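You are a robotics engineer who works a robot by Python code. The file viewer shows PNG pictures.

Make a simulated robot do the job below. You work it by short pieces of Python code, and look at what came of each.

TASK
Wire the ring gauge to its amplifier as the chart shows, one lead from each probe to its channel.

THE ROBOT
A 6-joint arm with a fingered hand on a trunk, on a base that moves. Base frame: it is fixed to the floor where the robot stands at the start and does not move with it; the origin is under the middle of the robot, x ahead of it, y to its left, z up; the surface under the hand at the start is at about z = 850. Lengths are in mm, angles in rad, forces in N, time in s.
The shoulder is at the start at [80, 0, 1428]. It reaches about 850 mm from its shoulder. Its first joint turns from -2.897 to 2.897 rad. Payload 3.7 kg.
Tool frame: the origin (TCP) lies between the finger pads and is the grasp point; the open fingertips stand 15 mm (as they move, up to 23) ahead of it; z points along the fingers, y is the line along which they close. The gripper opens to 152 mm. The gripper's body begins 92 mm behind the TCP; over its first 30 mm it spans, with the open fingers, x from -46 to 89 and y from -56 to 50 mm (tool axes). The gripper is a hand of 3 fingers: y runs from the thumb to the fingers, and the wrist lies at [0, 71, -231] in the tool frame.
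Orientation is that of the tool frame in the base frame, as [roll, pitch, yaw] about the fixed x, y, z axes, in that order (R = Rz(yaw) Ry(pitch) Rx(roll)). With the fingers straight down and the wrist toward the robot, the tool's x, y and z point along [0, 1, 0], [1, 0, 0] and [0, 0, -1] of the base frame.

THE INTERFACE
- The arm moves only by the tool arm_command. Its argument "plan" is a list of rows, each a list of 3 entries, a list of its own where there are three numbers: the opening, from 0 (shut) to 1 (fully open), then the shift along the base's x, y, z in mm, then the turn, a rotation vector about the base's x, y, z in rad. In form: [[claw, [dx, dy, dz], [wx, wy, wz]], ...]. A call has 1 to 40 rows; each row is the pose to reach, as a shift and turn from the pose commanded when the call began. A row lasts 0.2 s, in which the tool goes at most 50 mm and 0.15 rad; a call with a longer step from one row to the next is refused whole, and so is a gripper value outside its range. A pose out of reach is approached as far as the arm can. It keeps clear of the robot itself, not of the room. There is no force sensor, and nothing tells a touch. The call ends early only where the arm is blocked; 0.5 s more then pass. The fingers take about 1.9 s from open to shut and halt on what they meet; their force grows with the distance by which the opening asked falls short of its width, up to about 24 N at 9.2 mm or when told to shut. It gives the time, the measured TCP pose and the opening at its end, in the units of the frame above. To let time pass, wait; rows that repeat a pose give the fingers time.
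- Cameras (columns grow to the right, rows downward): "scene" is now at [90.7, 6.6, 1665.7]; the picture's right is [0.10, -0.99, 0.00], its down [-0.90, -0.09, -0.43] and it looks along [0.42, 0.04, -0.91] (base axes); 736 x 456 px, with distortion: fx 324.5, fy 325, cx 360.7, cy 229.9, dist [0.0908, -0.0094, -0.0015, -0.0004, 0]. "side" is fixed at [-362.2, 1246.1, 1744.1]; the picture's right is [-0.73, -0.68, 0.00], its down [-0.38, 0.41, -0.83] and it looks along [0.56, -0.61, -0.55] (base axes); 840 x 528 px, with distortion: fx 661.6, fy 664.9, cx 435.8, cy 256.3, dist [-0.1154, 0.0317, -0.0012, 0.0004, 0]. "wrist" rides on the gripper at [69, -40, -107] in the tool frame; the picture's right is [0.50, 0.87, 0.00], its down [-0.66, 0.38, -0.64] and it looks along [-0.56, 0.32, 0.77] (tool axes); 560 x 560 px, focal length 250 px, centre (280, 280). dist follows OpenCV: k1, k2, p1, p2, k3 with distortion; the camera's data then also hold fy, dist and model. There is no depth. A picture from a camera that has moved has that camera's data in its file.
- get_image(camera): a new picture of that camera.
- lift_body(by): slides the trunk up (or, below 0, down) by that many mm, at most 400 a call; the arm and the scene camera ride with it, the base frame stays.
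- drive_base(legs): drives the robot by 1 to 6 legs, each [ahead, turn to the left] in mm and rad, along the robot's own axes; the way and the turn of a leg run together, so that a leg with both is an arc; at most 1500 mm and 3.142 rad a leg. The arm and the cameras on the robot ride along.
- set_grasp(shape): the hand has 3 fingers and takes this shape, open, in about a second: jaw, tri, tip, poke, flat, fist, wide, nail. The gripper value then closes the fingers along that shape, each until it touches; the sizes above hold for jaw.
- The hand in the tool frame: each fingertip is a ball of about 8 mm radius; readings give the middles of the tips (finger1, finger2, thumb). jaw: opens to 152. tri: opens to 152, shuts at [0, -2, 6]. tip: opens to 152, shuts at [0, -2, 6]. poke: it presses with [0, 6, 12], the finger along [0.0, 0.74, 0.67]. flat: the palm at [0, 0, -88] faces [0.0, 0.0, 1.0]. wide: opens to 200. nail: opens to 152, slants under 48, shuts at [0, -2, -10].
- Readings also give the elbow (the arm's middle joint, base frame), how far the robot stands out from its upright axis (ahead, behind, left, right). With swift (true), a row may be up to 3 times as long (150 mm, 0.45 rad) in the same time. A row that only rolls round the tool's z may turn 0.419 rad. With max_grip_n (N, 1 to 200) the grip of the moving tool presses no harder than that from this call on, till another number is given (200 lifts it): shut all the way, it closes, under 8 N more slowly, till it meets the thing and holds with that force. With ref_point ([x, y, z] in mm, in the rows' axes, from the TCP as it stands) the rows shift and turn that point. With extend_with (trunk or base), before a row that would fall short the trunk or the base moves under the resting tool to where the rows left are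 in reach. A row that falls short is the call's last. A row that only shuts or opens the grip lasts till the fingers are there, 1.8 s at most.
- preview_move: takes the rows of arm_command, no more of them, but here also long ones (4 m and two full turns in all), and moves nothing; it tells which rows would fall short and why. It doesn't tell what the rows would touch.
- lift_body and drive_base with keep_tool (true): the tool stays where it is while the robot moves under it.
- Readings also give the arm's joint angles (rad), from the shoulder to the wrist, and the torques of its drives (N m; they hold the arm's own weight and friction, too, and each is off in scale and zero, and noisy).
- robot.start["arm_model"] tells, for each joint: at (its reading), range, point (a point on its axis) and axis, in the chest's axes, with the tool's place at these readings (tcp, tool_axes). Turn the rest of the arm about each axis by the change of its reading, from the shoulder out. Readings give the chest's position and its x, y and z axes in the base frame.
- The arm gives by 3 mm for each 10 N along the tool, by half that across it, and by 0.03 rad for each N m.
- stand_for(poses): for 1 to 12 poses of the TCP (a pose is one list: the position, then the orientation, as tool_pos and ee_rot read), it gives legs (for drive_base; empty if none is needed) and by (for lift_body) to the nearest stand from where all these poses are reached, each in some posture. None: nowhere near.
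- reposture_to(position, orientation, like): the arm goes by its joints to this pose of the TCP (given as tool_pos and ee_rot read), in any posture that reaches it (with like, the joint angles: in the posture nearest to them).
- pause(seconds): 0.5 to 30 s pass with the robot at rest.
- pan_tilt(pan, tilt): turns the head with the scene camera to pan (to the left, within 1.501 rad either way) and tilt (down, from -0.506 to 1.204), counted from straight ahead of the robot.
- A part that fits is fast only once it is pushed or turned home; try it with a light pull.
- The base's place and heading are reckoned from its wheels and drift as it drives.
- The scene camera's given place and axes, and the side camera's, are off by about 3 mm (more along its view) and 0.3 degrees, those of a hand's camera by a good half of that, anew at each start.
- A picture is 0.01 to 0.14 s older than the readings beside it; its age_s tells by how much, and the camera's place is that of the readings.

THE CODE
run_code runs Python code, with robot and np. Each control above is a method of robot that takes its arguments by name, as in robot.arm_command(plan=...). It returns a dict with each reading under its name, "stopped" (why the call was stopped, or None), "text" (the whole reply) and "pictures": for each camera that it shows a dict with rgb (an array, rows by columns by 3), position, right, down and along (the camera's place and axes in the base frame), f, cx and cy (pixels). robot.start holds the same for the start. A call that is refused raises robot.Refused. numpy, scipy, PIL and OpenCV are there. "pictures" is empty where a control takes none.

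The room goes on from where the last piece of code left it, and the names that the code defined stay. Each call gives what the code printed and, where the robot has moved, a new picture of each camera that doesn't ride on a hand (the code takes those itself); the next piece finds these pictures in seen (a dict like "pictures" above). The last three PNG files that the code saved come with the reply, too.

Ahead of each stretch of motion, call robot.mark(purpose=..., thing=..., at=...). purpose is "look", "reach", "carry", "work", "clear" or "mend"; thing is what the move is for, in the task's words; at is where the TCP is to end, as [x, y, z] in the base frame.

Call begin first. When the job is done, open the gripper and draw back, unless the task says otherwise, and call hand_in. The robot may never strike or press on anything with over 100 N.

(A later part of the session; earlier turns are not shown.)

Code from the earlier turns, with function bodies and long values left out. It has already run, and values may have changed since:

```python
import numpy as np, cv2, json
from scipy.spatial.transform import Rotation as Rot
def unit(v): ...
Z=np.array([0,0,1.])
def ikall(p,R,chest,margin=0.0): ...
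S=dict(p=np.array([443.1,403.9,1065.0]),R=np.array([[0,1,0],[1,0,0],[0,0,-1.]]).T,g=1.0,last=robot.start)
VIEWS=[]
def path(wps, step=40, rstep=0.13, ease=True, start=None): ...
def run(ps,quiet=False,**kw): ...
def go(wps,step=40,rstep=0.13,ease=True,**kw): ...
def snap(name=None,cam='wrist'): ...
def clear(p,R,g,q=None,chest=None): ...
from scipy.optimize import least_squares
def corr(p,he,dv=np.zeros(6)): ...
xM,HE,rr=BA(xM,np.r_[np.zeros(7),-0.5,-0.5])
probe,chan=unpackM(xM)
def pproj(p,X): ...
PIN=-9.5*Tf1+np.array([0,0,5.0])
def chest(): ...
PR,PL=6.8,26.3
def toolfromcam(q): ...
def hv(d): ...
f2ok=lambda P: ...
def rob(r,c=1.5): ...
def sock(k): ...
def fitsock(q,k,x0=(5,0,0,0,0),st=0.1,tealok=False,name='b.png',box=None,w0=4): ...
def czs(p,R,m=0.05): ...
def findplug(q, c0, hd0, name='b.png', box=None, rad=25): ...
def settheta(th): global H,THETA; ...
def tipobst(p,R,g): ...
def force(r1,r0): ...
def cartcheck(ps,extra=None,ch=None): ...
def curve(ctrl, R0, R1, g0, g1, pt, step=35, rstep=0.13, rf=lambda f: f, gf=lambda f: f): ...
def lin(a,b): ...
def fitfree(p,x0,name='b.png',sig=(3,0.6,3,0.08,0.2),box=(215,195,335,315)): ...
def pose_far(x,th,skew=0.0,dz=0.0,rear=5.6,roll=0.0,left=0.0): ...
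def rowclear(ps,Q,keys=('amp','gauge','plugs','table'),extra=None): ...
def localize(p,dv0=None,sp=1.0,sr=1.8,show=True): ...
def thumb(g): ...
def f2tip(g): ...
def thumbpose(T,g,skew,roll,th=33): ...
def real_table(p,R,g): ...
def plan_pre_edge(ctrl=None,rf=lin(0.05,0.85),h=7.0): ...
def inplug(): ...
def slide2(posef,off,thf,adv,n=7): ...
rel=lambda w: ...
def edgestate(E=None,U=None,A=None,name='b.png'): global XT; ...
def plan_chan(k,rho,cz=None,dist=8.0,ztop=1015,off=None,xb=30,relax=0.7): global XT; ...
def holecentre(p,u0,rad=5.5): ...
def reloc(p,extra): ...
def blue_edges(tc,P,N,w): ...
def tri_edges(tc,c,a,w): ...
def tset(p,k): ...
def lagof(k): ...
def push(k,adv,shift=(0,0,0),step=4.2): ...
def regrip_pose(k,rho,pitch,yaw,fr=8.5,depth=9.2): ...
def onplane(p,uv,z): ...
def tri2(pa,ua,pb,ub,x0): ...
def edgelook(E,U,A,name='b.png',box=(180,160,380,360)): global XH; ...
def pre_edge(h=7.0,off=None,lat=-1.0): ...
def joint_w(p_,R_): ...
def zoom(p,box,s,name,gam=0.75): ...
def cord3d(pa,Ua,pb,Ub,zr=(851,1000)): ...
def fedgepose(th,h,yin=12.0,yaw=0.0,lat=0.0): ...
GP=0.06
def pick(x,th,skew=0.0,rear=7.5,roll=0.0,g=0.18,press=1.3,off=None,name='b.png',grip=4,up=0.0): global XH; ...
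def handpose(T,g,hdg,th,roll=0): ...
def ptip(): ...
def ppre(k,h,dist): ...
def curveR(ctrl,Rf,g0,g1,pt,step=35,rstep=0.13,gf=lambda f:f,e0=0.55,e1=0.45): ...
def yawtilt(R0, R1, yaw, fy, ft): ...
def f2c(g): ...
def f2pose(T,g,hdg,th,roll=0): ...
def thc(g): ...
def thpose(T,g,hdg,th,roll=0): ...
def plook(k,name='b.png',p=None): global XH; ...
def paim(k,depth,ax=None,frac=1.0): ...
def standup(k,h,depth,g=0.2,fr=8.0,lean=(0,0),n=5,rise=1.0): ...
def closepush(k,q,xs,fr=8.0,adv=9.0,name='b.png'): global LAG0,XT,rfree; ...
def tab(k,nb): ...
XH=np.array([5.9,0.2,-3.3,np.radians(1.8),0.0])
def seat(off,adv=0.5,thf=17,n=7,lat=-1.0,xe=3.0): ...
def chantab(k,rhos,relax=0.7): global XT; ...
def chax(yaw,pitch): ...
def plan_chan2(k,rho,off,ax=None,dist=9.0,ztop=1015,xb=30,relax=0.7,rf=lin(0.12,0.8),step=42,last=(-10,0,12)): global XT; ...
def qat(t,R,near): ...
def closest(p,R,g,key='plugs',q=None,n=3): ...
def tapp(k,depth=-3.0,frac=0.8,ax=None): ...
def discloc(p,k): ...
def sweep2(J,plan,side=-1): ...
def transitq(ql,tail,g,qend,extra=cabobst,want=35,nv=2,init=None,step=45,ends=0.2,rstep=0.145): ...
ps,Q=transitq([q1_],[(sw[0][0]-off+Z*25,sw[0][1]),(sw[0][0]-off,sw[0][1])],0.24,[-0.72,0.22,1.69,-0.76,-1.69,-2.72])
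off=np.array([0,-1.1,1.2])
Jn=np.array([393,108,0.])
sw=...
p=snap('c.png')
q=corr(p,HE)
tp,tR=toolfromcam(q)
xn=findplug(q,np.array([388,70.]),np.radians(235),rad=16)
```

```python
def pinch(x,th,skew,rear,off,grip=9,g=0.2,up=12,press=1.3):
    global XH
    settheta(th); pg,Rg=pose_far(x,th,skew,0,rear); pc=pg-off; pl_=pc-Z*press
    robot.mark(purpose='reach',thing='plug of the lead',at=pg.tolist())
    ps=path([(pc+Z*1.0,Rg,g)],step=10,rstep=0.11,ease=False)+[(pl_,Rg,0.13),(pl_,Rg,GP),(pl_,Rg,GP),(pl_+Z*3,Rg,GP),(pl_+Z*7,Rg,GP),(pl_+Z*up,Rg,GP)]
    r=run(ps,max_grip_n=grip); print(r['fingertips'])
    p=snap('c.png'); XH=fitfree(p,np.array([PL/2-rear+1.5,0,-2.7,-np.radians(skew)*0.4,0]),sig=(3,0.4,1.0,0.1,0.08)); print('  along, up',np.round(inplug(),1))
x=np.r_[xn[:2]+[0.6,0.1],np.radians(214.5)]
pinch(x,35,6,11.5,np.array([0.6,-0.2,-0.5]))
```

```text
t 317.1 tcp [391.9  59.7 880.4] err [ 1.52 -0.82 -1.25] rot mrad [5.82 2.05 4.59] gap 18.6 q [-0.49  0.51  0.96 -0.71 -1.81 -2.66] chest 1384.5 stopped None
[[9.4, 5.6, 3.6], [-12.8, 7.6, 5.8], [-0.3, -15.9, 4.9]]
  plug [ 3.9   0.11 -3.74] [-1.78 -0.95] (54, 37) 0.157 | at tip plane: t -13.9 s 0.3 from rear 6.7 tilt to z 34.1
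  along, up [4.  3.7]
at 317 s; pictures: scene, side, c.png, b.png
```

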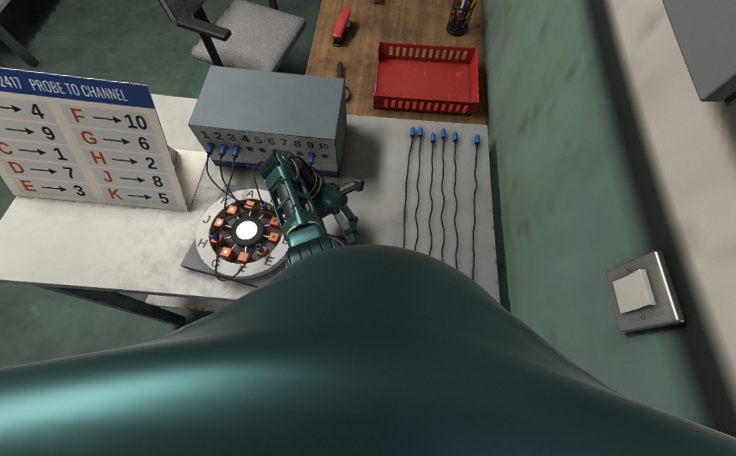

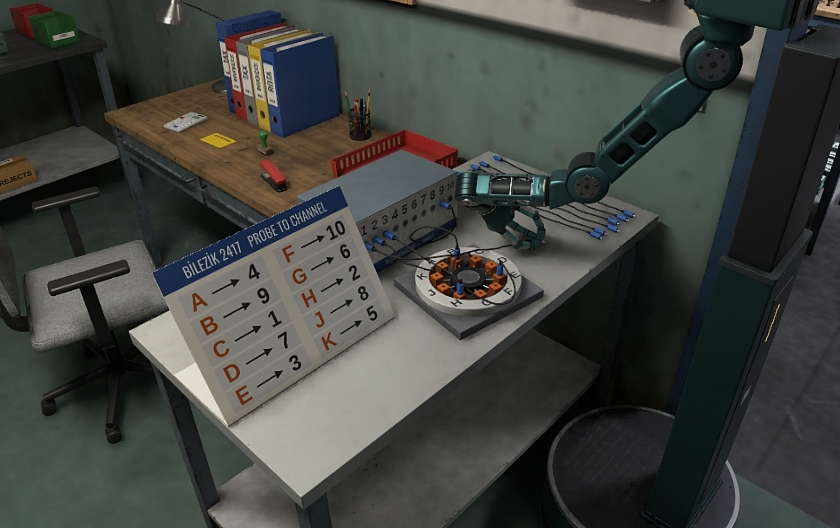

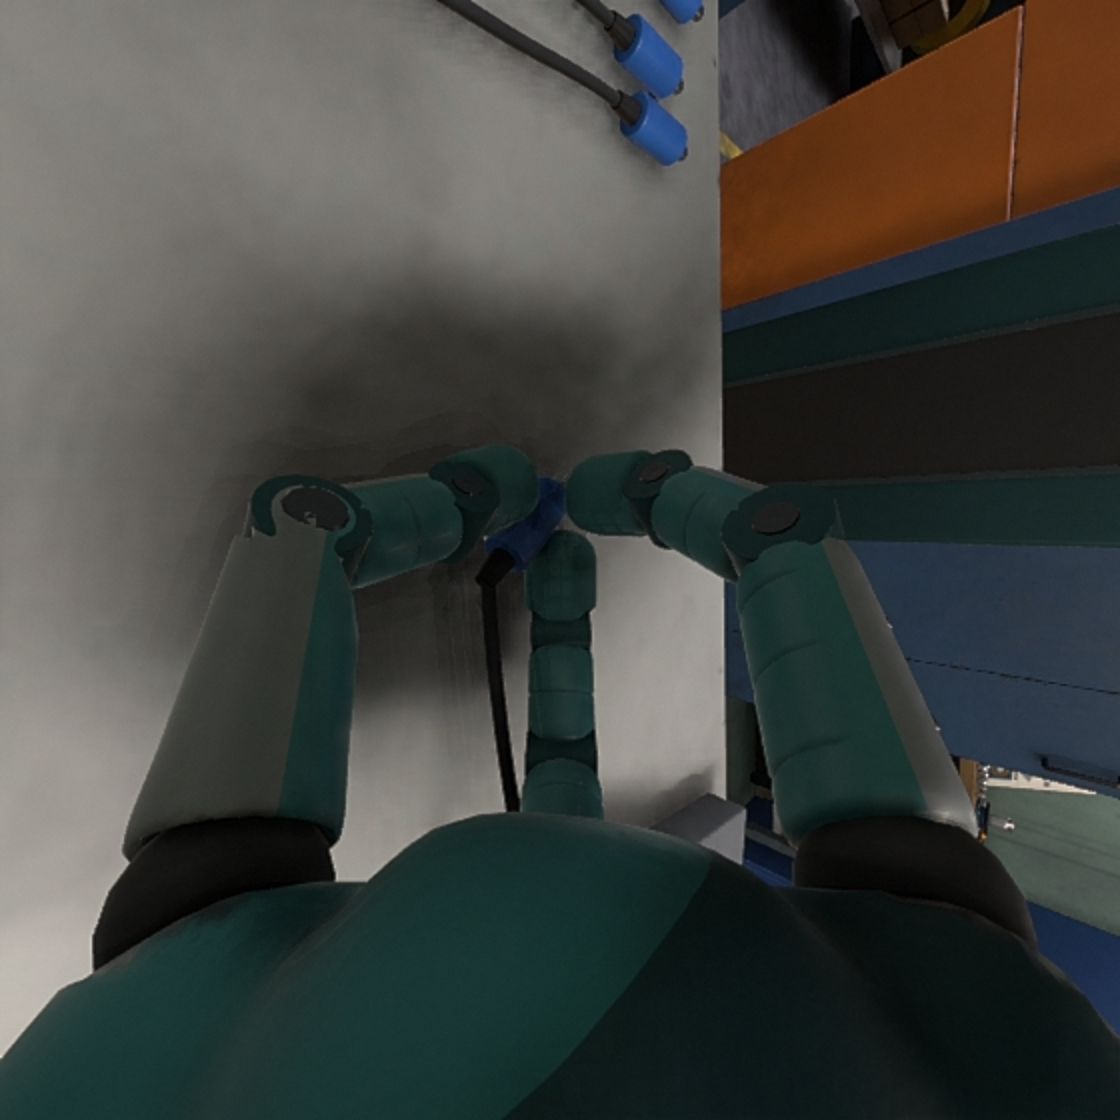

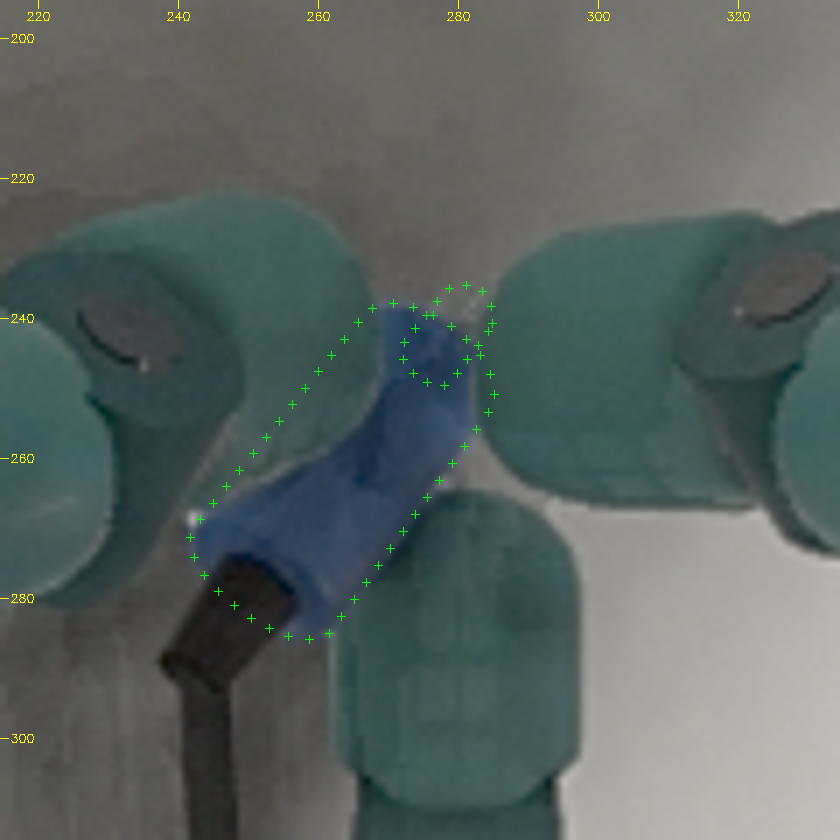

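```python
def plan_pinch_probe(k,h,ctrl,off,dist=11,tilt=5,rf=lin(0.05,0.8),step=30,rstep=0.13):
    tip,a=ptip(); pk,Rk=ppre(k,h,dist); dR=Rot.from_rotvec(np.cross(-Z,hv(h))*np.radians(tilt)).as_matrix(); t1=pk+Rk@tip; Rk=dR@Rk; pk=t1-Rk@tip-off
    p0,R0=S['p'].copy(),S['R'].copy(); pin0=p0+R0@PIN; pin1=pk+Rk@PIN
    ps=curve([pin0]+ctrl(pin0,pin1)+[pin1],R0,Rk,GP,GP,PIN,step=step,rstep=rstep,rf=rf)
    pt=[(p+off,R,g) for p,R,g in ps]; Q=cartcheck(pt,tipobst); rowclear(pt,Q,('tip','gauge','plugs'),tipobst); print('  ',Q[:,4].round(2),Q[:,5].round(2))
    return ps
XH=np.array([3.6,0.1,-3.2,np.radians(-2),np.radians(-1)])
off=np.array([1.0,-0.3,-0.8])
PS=plan_pinch_probe('C',245,lambda a,b:[a+[0,8,70],np.array([405,160,1005.]),b+[-3,-10,45]],off)
```

```text
rows 15 min clearance {'table': (26, 0), 'gauge': (15, 14), 'plugs': (28, 14), 'tip': (16, 14)}
  path (391, 63, 895) (392, 77, 926) (394, 100, 951) (399, 129, 968) (404, 160, 976) (410, 190, 973) (416, 215, 962) (421, 239, 932)
  q range [-0.58 -0.09  1.04 -0.72 -1.94 -2.83] [-0.5   0.5   2.23 -0.13 -0.95 -2.45]
   tip [36, 49, 61, 73, 82, 90, 90, 78, 68, 60, 55, 51, 46, 28, 16]
   gauge [53, 58, 63, 71, 78, 79, 75, 71, 68, 66, 61, 53, 45, 26, 14]
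   plugs [62, 89, 99, 99, 99, 99, 99, 99, 94, 86, 78, 70, 61, 35, 27]
   [-1.87 -1.91 -1.93 -1.94 -1.94 -1.92 -1.88 -1.82 -1.73 -1.62 -1.47 -1.29 -1.08 -0.99 -0.95] [-2.7  -2.77 -2.81 -2.83 -2.82 -2.8  -2.77 -2.73 -2.69 -2.64 -2.6  -2.57 -2.55 -2.48 -2.45]
at 317 s; pictures: none, as the robot has not moved
```

```python
robot.mark(purpose='carry',thing='plug of lead C-1 to probe C',at=PS[-1][0].tolist())
r=run(PS[:8]); print(r['fingertips'])
p=snap('c.png'); XH=fitfree(p,XH,sig=(2,0.5,1.0,0.1,0.15)); print(np.round(inplug(),1))
```

```text
t 319.3 tcp [401.9 144.6 975.9] err [ 1.11 -0.71  1.48] rot mrad [2.22 3.48 0.55] gap 17.1 q [-0.53  0.21  2.11 -0.39 -1.83 -2.74] chest 1384.5 stopped None
[[9.2, 4.9, 3.3], [-12.5, 7.4, 5.8], [-0.3, -15.9, 4.9]]
  plug [ 4.1   0.11 -4.01] [-1.43 -0.5 ] (48, 31) 0.159 | at tip plane: t -14.3 s 0.3 from rear 6.3 tilt to z 34.5
[4.1 4. ]
at 319 s; pictures: scene, side, c.png, b.png
```

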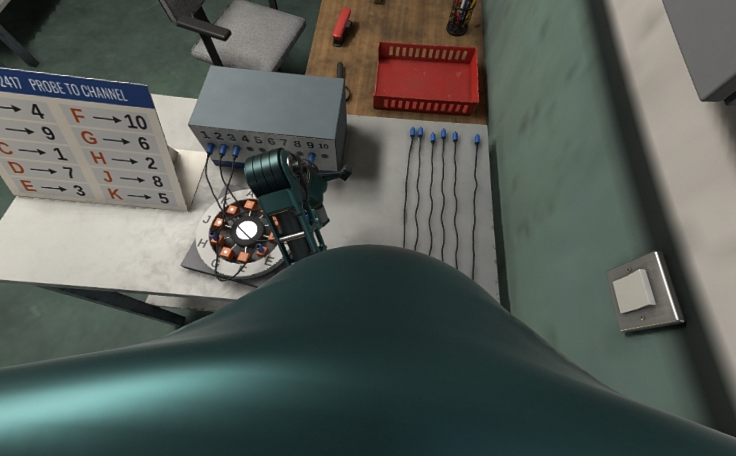

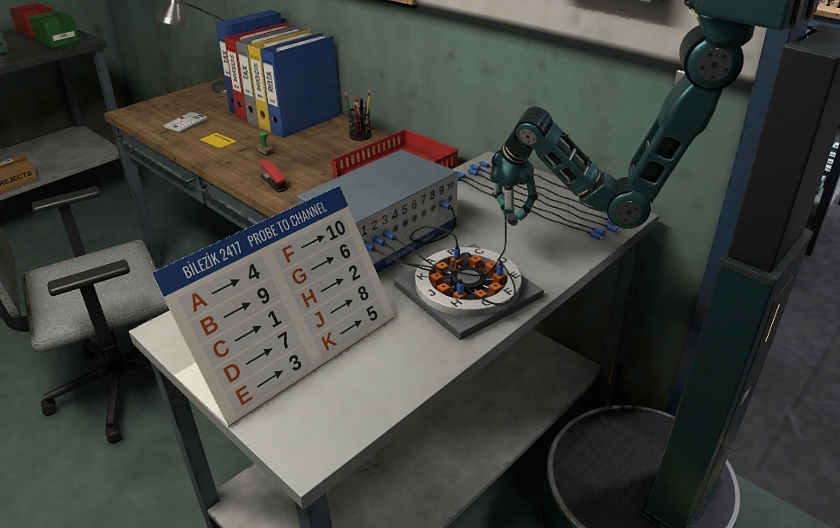

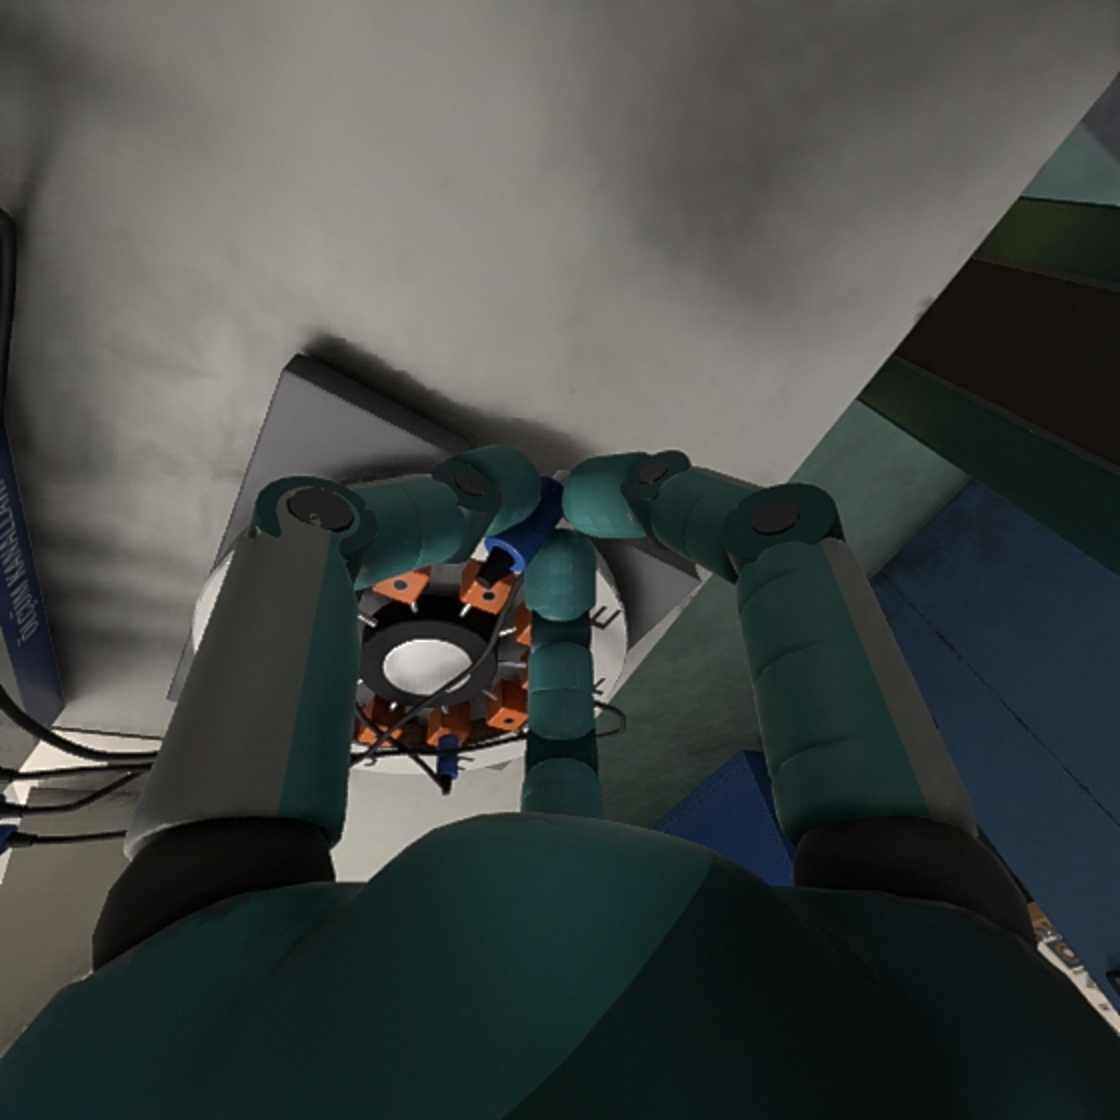

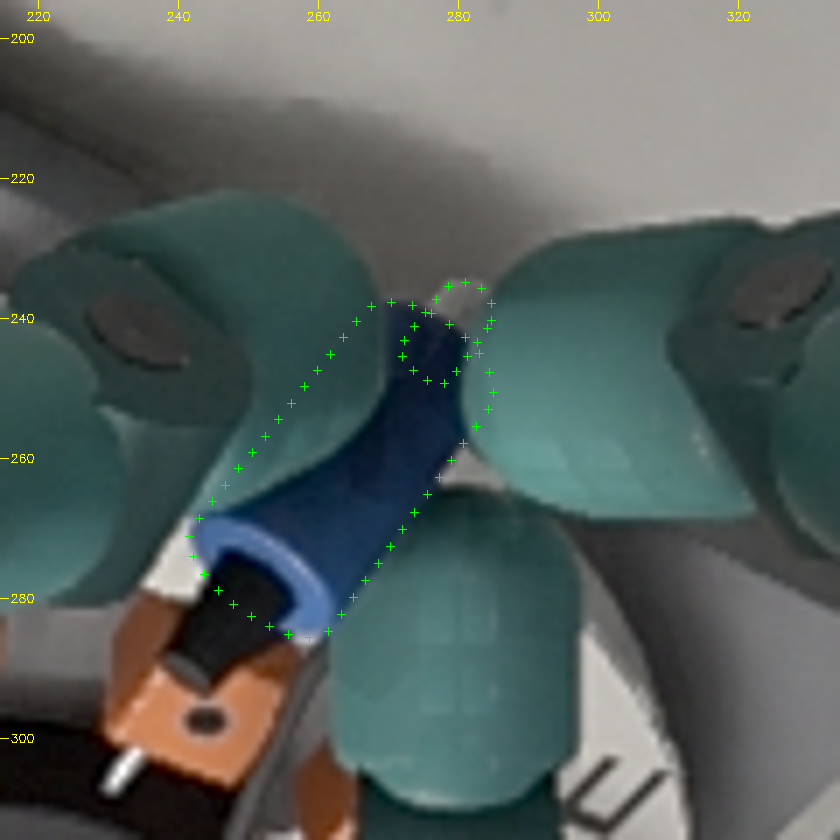

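```python
r=run(PS[8:]); print(r['fingertips']); d,aw=plook('C')
```

```text
t 321.1 tcp [419.2 240.4 934.3] err [-1.56  0.25  0.98] rot mrad [-1.25 -3.61  2.83] gap 15.5 q [-0.58 -0.09  2.08 -0.2  -0.95 -2.45] chest 1384.5 stopped None
[[8.1, 3.6, 2.4], [-12.5, 7.4, 5.8], [-0.7, -15.2, 4.7]]
  plug [ 4.13  0.67 -3.66] [-0.42  1.83] (38, 35) 0.162 | at tip plane: t -14.2 s 0.7 from rear 6.3 tilt to z 36.8
  loc ['C'] dv [-0.98  0.39  0.51  0.34  0.39  0.35] maxres 0.03
  inplug [4.  3.8] tip-hole lateral [-2.74 -0.17  0.  ] depth -12.08 tilt 8.1 [-0.03 -0.14 -0.99] tcp-cmd [-2.47  0.67  0.7 ]
at 321 s; pictures: scene, side, c.png, b.png
```

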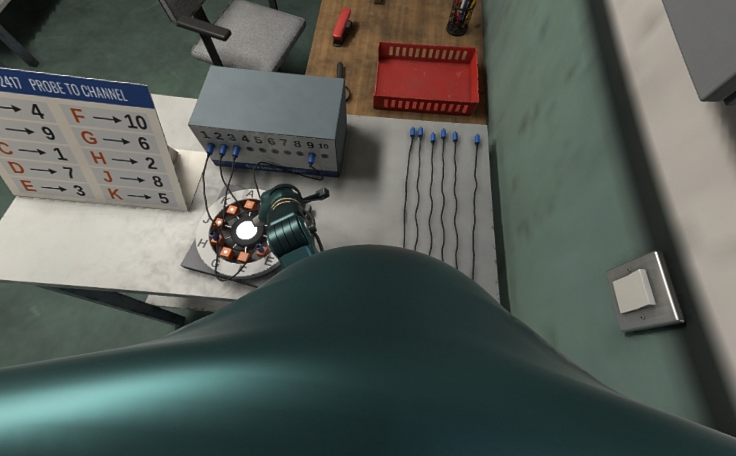

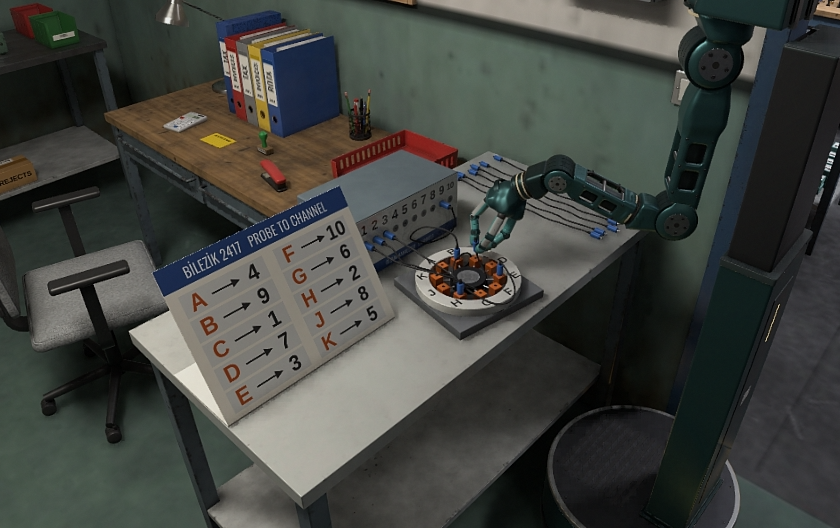

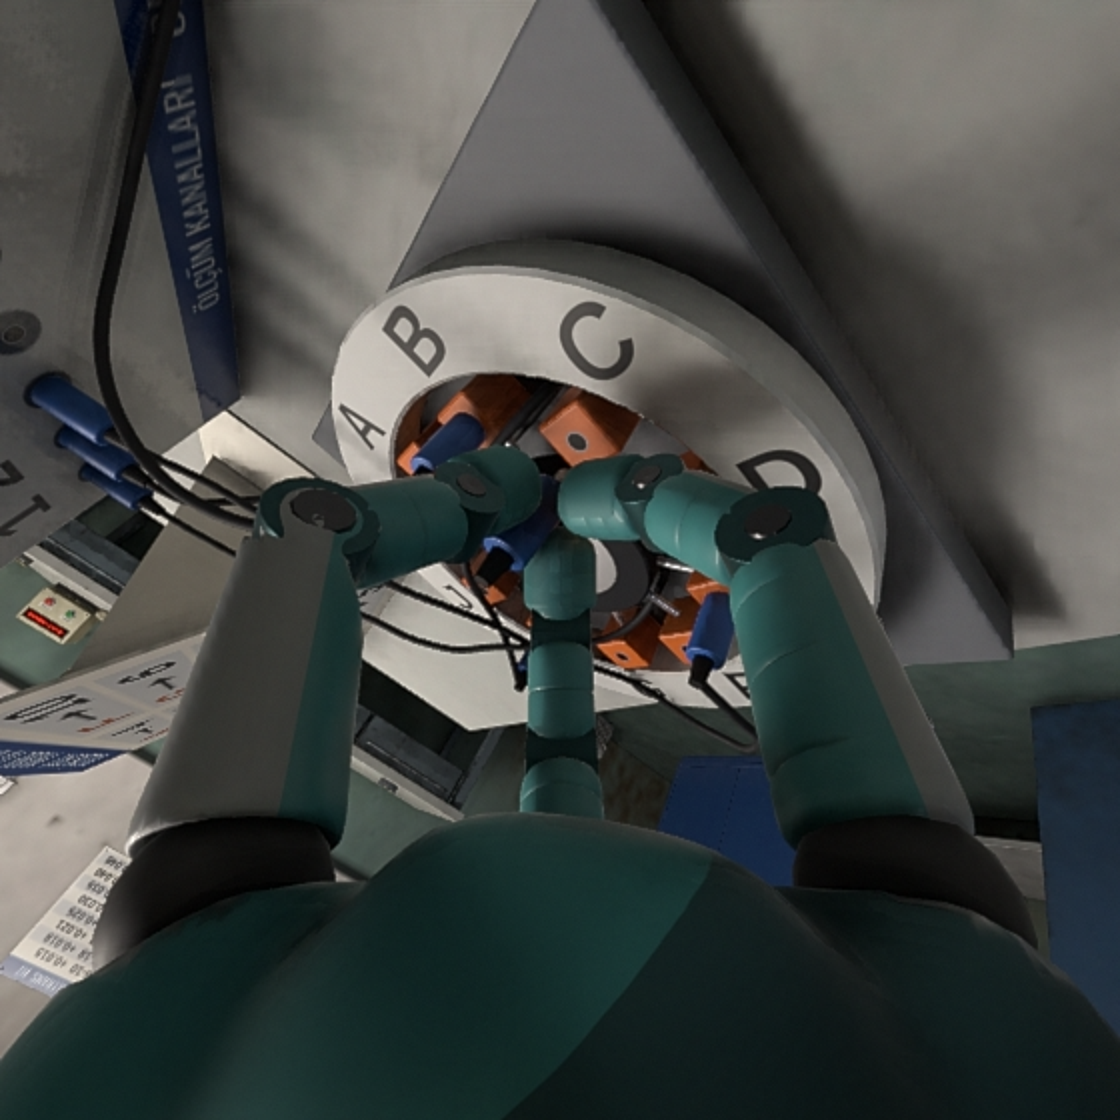

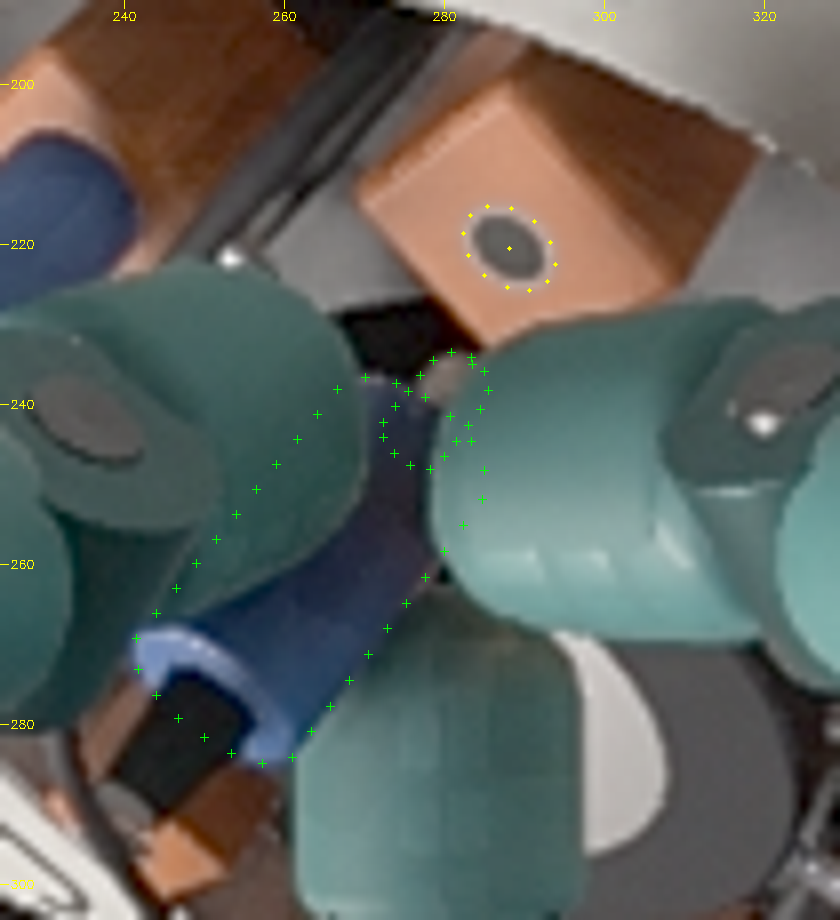

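```python
p=VIEWS[-1]; q=corr(p,HE,p['dv']); u0=pproj(q,probe['G'])[0]; u=holecentre(p,u0,rad=4); print(u0,u); q=reloc(p,[('G',u)])
def pset(p,k):
    q=corr(p,HE,p['dv']); tp,tR=toolfromcam(q); S['true']=(tp,tR); tip,a=ptip(); c,ax=sock(k); d=tp+tR@tip-c; aw=tR@a
    print('  tip-hole lateral',d-ax*(d@ax),'depth %.2f'%(d@ax),'tilt %.1f'%np.degrees(np.arccos(aw@ax)),aw,'tcp-cmd',tp-S['p']); return d,aw
pset(p,'C')
AXP=unit(-Z+np.tan(np.radians(5))*hv(245))
pn,Rn=paim('C',-2.8,AXP,frac=0.7)
r=go([(pn,Rn,GP)],step=5,rstep=0.06,ease=False); d,aw=plook('C'); print(r['fingertips'])
```

```text
[310.57 328.01] [310.61 328.03]
  reloc [-0.99  0.42  0.48  0.37  0.42  0.23] 0.028548239902022488
  tip-hole lateral [-2.74 -0.14  0.  ] depth -12.06 tilt 8.1 [-0.03 -0.14 -0.99] tcp-cmd [-2.47  0.7   0.68]
t 322.2 tcp [423.5 237.9 924.3] err [-0.14 -1.57  0.63] rot mrad [ 3.24 -0.63 -4.  ] gap 15.6 q [-0.55 -0.1   2.04 -0.15 -0.87 -2.45] chest 1384.5 stopped None
  plug [ 4.46  0.37 -4.12] [-0.3   2.32] (35, 38) 0.193 | at tip plane: t -14.9 s 0.4 from rear 5.6 tilt to z 37.3
  loc: none
  inplug [4.3 4.3] tip-hole lateral [ 1.79 -0.08  0.  ] depth -2.23 tilt 6.2 [-0.04 -0.1  -0.99] tcp-cmd [-0.69 -0.03  0.43]
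[[7.8, 5.2, 3.5], [-12.5, 7.4, 5.8], [-0.7, -15.2, 4.7]]
at 322 s; pictures: scene, side, c.png, b.png
```

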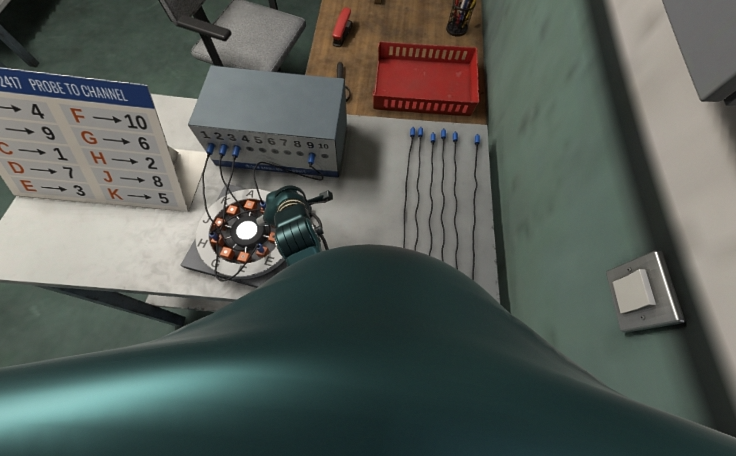

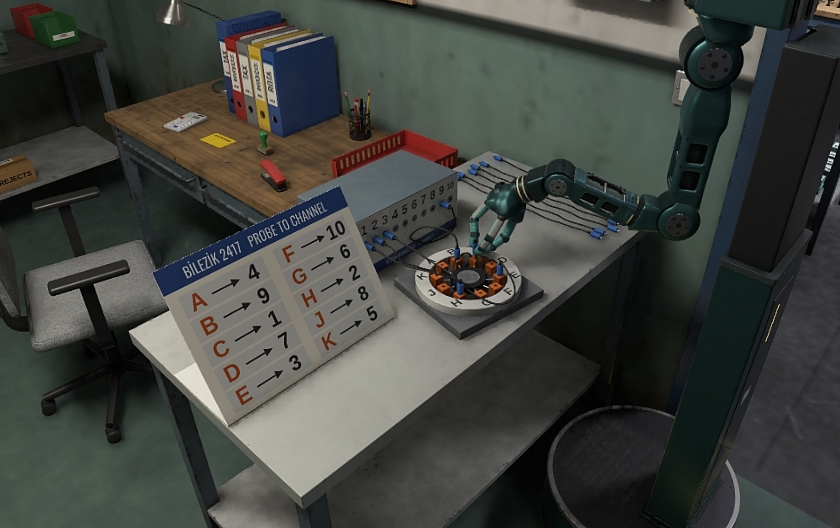

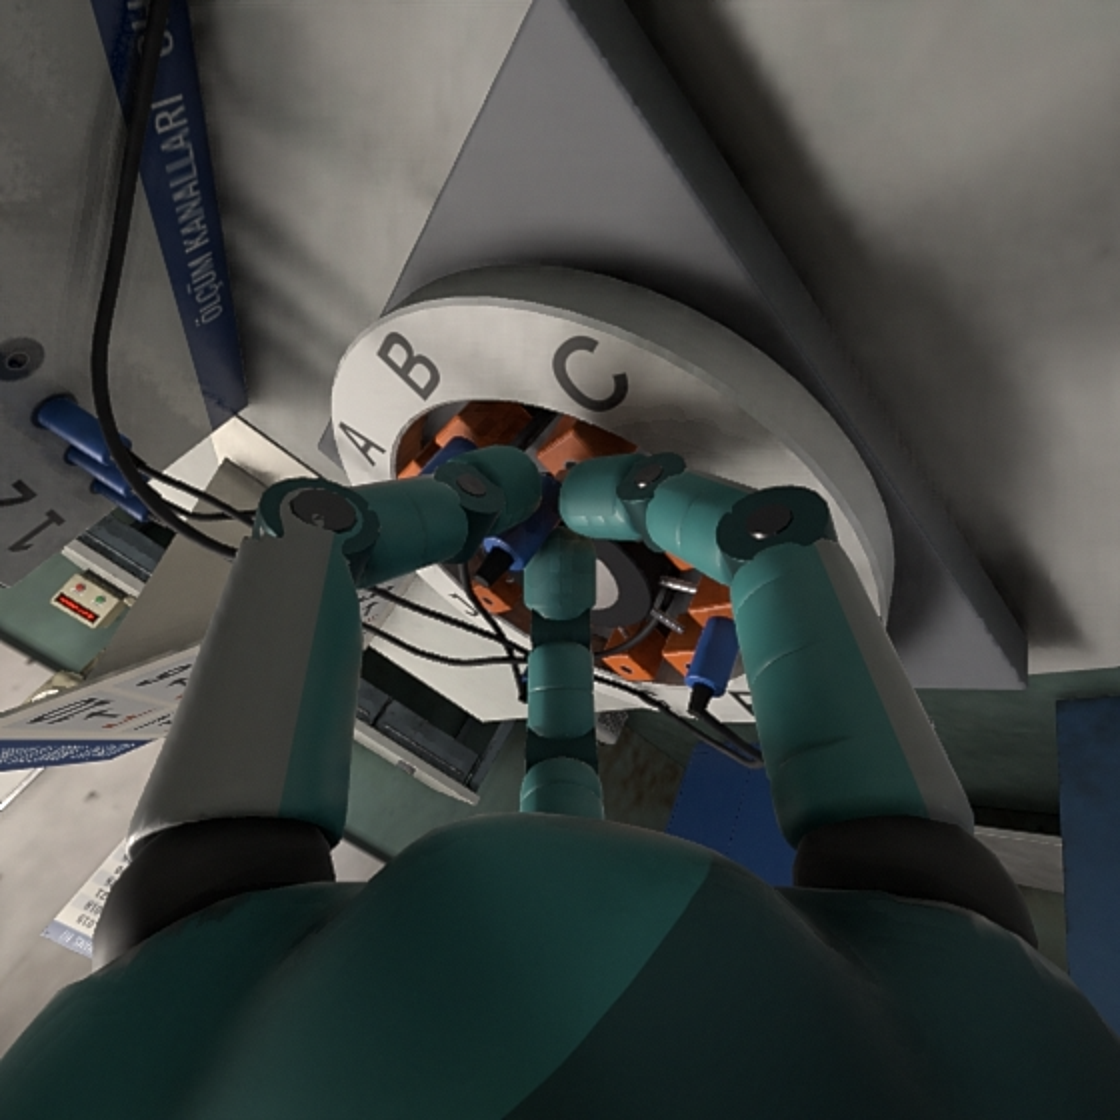

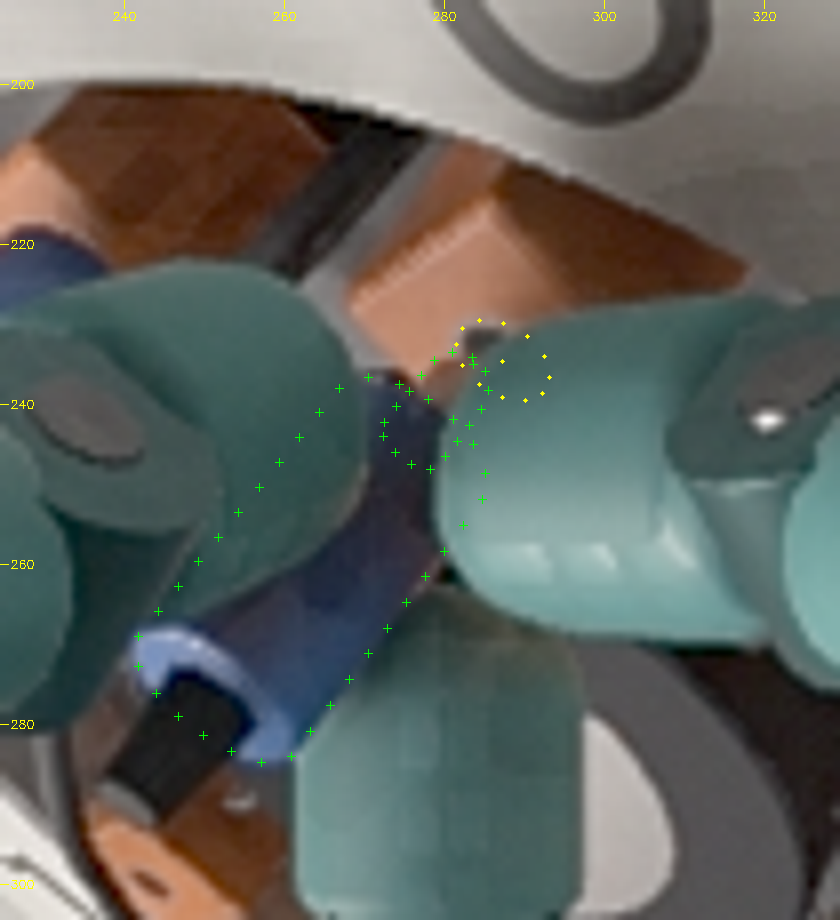

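```python
def track(p0,p1,X,r=5,se=4):
    # match small patches round the points X (on the probes' top plane) from picture p0 into p1
    q0=corr(p0,HE,p0['dv']); q1=corr(p1,HE,p1['dv']); out=[]
    g=np.arange(-r,r+0.01,0.5); G=np.stack(np.meshgrid(g,g),-1).reshape(-1,2)
    def samp(p,uv): return cv2.remap(p['rgb'].astype(np.float32),uv[:,0].astype(np.float32)[None],uv[:,1].astype(np.float32)[None],cv2.INTER_LINEAR)[0]
    for x in X:
        P=np.c_[x[:2]+G,np.full(len(G),x[2])]; a=samp(p0,pproj(q0,P)); a=(a-a.mean(0)).ravel(); u1=pproj(q1,P); best=(-2,None)
        for st,n in ((1,se),(0.2,5)):
            c0=np.zeros(2) if best[1] is None else best[1]
            for i in range(-n,n+1):
                for j in range(-n,n+1):
                    d=c0+[i*st,j*st]; b=samp(p1,u1+d); b=(b-b.mean(0)).ravel(); s=a@b/np.sqrt((a@a)*(b@b))
                    if s>best[0]: best=(s,d)
        out.append((x,pproj(q1,x)[0]+best[1],best[0])); print('   ',x.round(1),best[1].round(1),round(float(best[0]),2))
    return out
def reloc2(p,lm,sig=0.3):
    X=np.array([x for x,u,s in lm if s>0.85]+[sock(k)[0] for k,_ in p['ob']]); U=np.array([u for x,u,s in lm if s>0.85]+[u for _,u in p['ob']])
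    p['dv']=least_squares(lambda d:np.r_[rob(((pproj(corr(p,HE,d),X)-U)/sig).ravel(),2),d[:3]/1.0,d[3:]/1.8],p['dv']).x; print('  dv',p['dv'],np.abs(pproj(corr(p,HE,p['dv']),X)-U).max().round(2))
p0,p1=VIEWS[-2],VIEWS[-1]; q0=corr(p0,HE,p0['dv'])
X=[onplane(q0,np.array(u),895.8) for u in [(287.8,200.7),(268.7,213.8),(298,170),(208,172),(390,240)]]+[probe['G']]
lm=track(p0,p1,X[:2]+[X[5]],r=4)+track(p0,p1,X[2:4],r=14); reloc2(p1,lm); d,aw=pset(p1,'C')
```

```text
[435.4 237.8 895.8] [-1.  -0.8] 0.96
    [439.3 256.9 895.8] [-0.4 -1.6] 0.86
    [334.4 345.7 895.8] [-0.6 -0.4] 0.96
    [441.6 217.5 895.8] [-0.8 -0.8] 0.9
    [485.5 263.8 895.8] [-0.2 -0.6] 0.99
  dv [-0.61 -0.37  0.55 -0.32 -0.66  0.17] 0.83
  tip-hole lateral [ 1.22 -0.49  0.  ] depth -2.74 tilt 6.2 [-0.04 -0.1  -0.99] tcp-cmd [-1.27 -0.43  0.93]
at 322 s; pictures: none, as the robot has not moved
```

```python
rfree=S['last']
def pstart(k,ax,depths=(-1.2,1.5,4.0,6.5),bias=(0,0,0)):
    ps=[paim(k,d_,ax,frac=0.0) for d_ in depths]; ps=[(p_+bias,R_,GP) for p_,R_ in ps]
    robot.mark(purpose='work',thing='start plug in probe '+k,at=ps[-1][0].tolist())
    r=run(ps); print('  force',force(r,rfree),r['fingertips']); return plook(k)
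d,aw=pstart('C',unit(-Z+np.tan(np.radians(2))*hv(245)))
```

```text
t 323.5 tcp [423.  239.5 917.6] err [ 0.68 -0.26  3.16] rot mrad [ 3.37 -1.52 -0.44] gap 15.4 q [-0.55 -0.11  2.01 -0.16 -0.84 -2.44] chest 1384.5 stopped None
  force [ 1.61  1.61 -5.05] [[5.9, 2.8, 3.2], [-12.5, 7.4, 5.8], [-0.7, -15.2, 4.7]]
  plug [ 3.68 -0.16 -5.15] [-2.21  0.03] (33, 38) 0.186 | at tip plane: t -15.8 s 0.1 from rear 5.9 tilt to z 35.1
  loc: none
  inplug [3.7 5.2] tip-hole lateral [1.33 0.73 0.  ] depth 4.48 tilt 4.1 [-0.05 -0.05 -1.  ] tcp-cmd [ 0.43 -1.8   2.34]
at 323 s; pictures: scene, side, c.png, b.png
```

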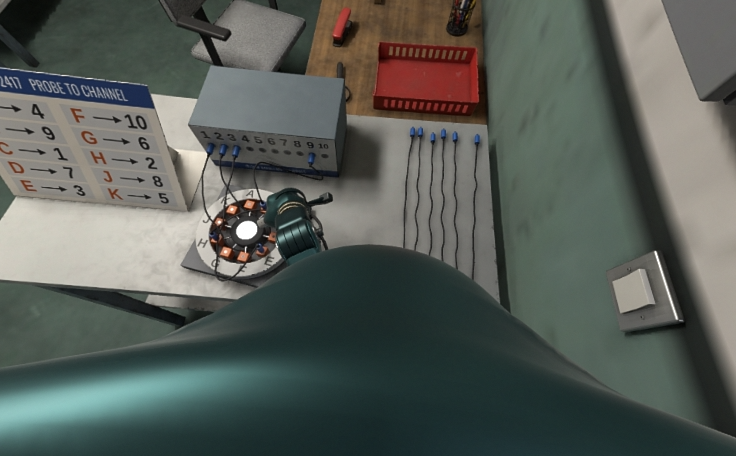

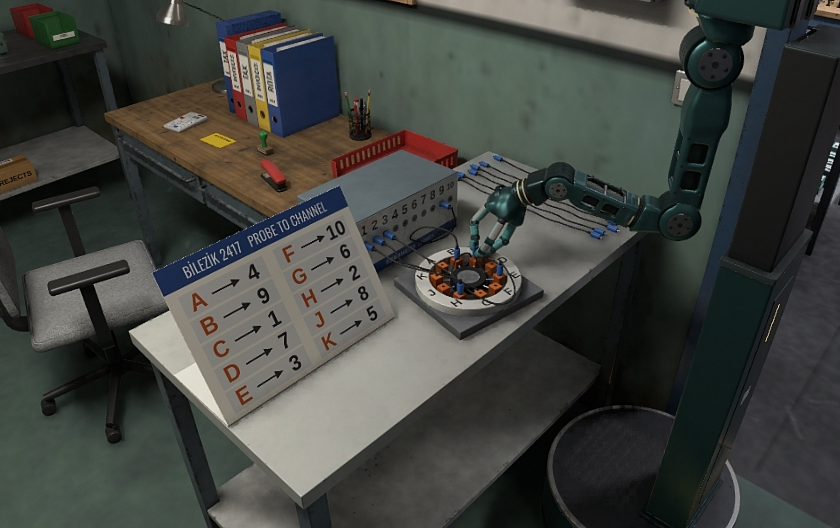

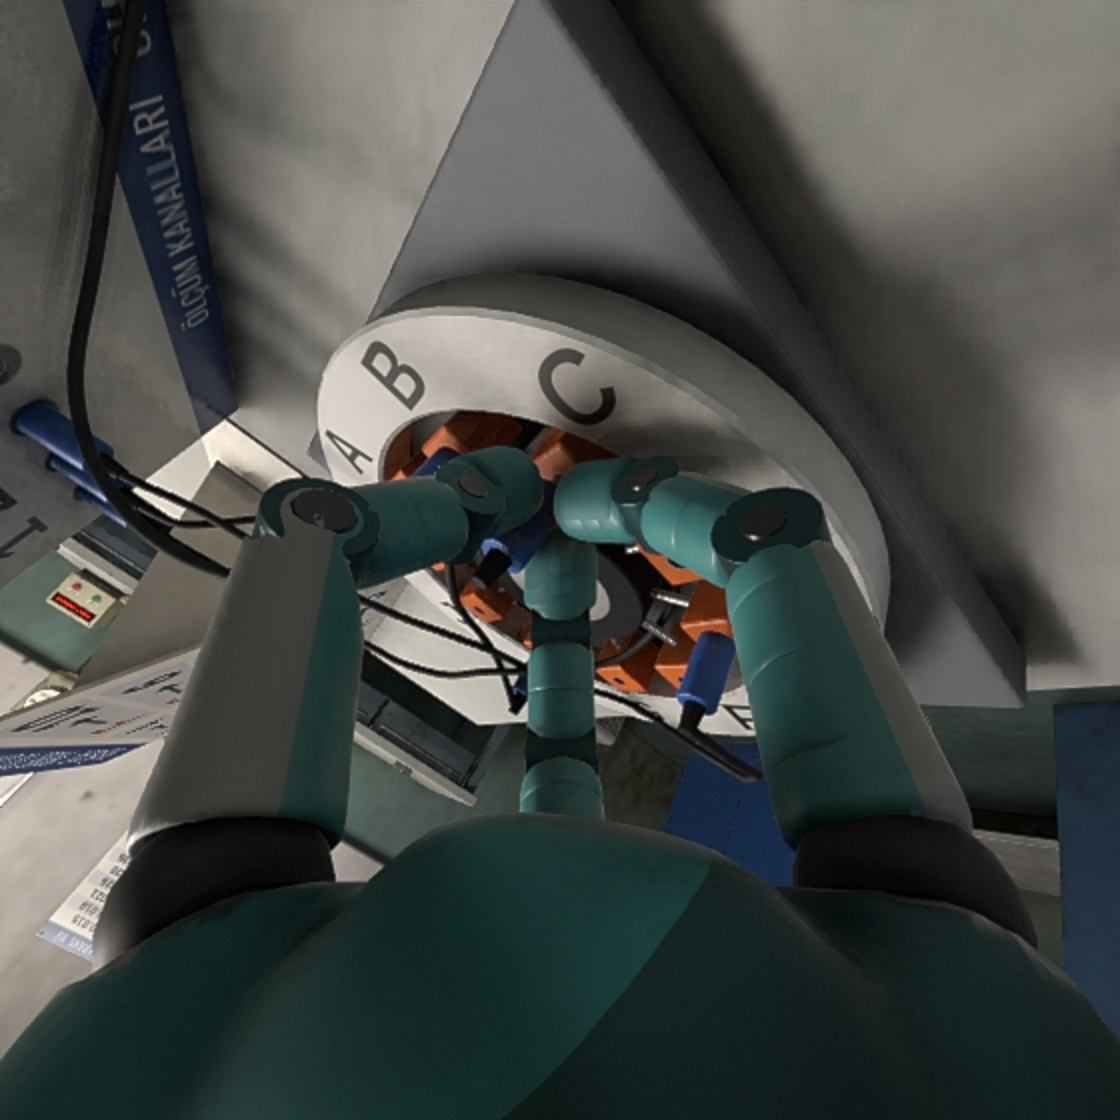

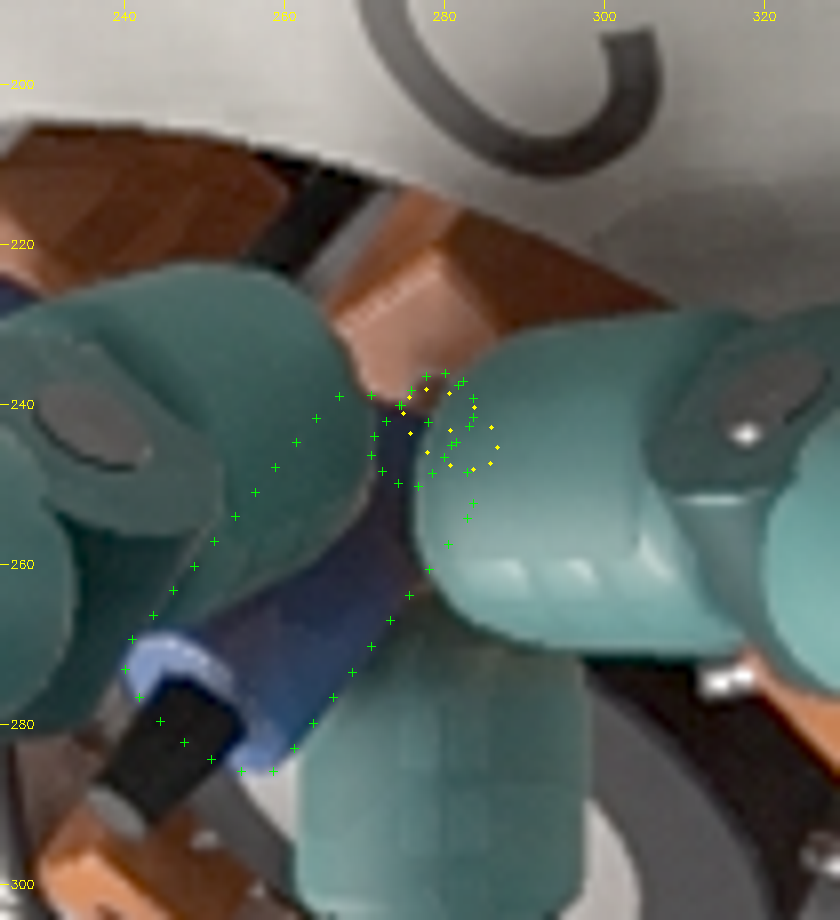

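```python
p1=VIEWS[-1]; lm=track(p0,p1,X[:1]+[X[5]],r=4)+track(p0,p1,X[2:4],r=14); reloc2(p1,lm); d,aw=pset(p1,'C')
q=corr(p1,HE,p1['dv']); xs=fitsock(q,'C',x0=(4,-0.05,-0.08,0,0),st=0.3,w0=4,tealok=f2ok)
for h in (245,235,225):
    ps=standup('C',h,4.0,lean=3*hv(65)[:2],n=5); pt=[(p_+S['true'][0]-S['p'],R_,g_) for p_,R_,g_ in ps]; Q=cartcheck(pt); rowclear(pt,Q,('gauge','plugs'))
```

```text
[435.4 237.8 895.8] [-1. -3.] 0.88
    [334.4 345.7 895.8] [ 0.2 -1. ] 0.97
    [441.6 217.5 895.8] [ 0.2 -4.2] 0.8
    [485.5 263.8 895.8] [ 0.  -3.4] 0.99
  dv [-1.11  1.18  0.69  0.42 -1.06  0.18] 1.14
  tip-hole lateral [0.3  1.94 0.  ] depth 3.75 tilt 4.1 [-0.05 -0.05 -1.  ] tcp-cmd [-0.62 -0.6   3.06]
  in socket C depth 2.94 tilt deg [-3.48 -3.73] off [0.32 0.21] {'n': (32, 37), 'mad': 0.239, 'sd': array([0.38, 0.01, 0.02, 0.18, 0.24])}
rows 7 min clearance {'table': (43, 0), 'gauge': (-2, 0), 'plugs': (8, 6)}
  path (421, 239, 918) (423, 242, 924) (426, 249, 927) (428, 252, 927)
  q range [-0.73 -0.11  1.8  -0.4  -1.48 -2.59] [-0.55  0.27  2.03 -0.16 -0.86 -2.44]
   gauge [-1, -1, 3, 7, 11, 14, 16]
   plugs [24, 23, 19, 16, 12, 8, 8]
rows 7 min clearance {'table': (43, 0), 'gauge': (-2, 0), 'plugs': (12, 5)}
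  path (421, 239, 918) (422, 242, 924) (426, 249, 927) (428, 252, 927)
  q range [-0.75 -0.11  1.76 -0.5  -1.55 -2.45] [-0.55  0.29  2.03 -0.16 -0.86 -2.4 ]
   gauge [-1, -1, 3, 7, 11, 14, 16]
   plugs [24, 23, 20, 17, 14, 12, 12]
rows 7 min clearance {'table': (43, 0), 'gauge': (-2, 0), 'plugs': (16, 5)}
  path (421, 239, 918) (422, 242, 924) (425, 249, 927) (428, 252, 927)
  q range [-0.77 -0.11  1.72 -0.59 -1.62 -2.45] [-0.55  0.32  2.03 -0.16 -0.86 -2.27]
   gauge [-1, -1, 3, 7, 11, 14, 16]
   plugs [24, 23, 21, 19, 17, 15, 17]
at 323 s; pictures: b.png
```

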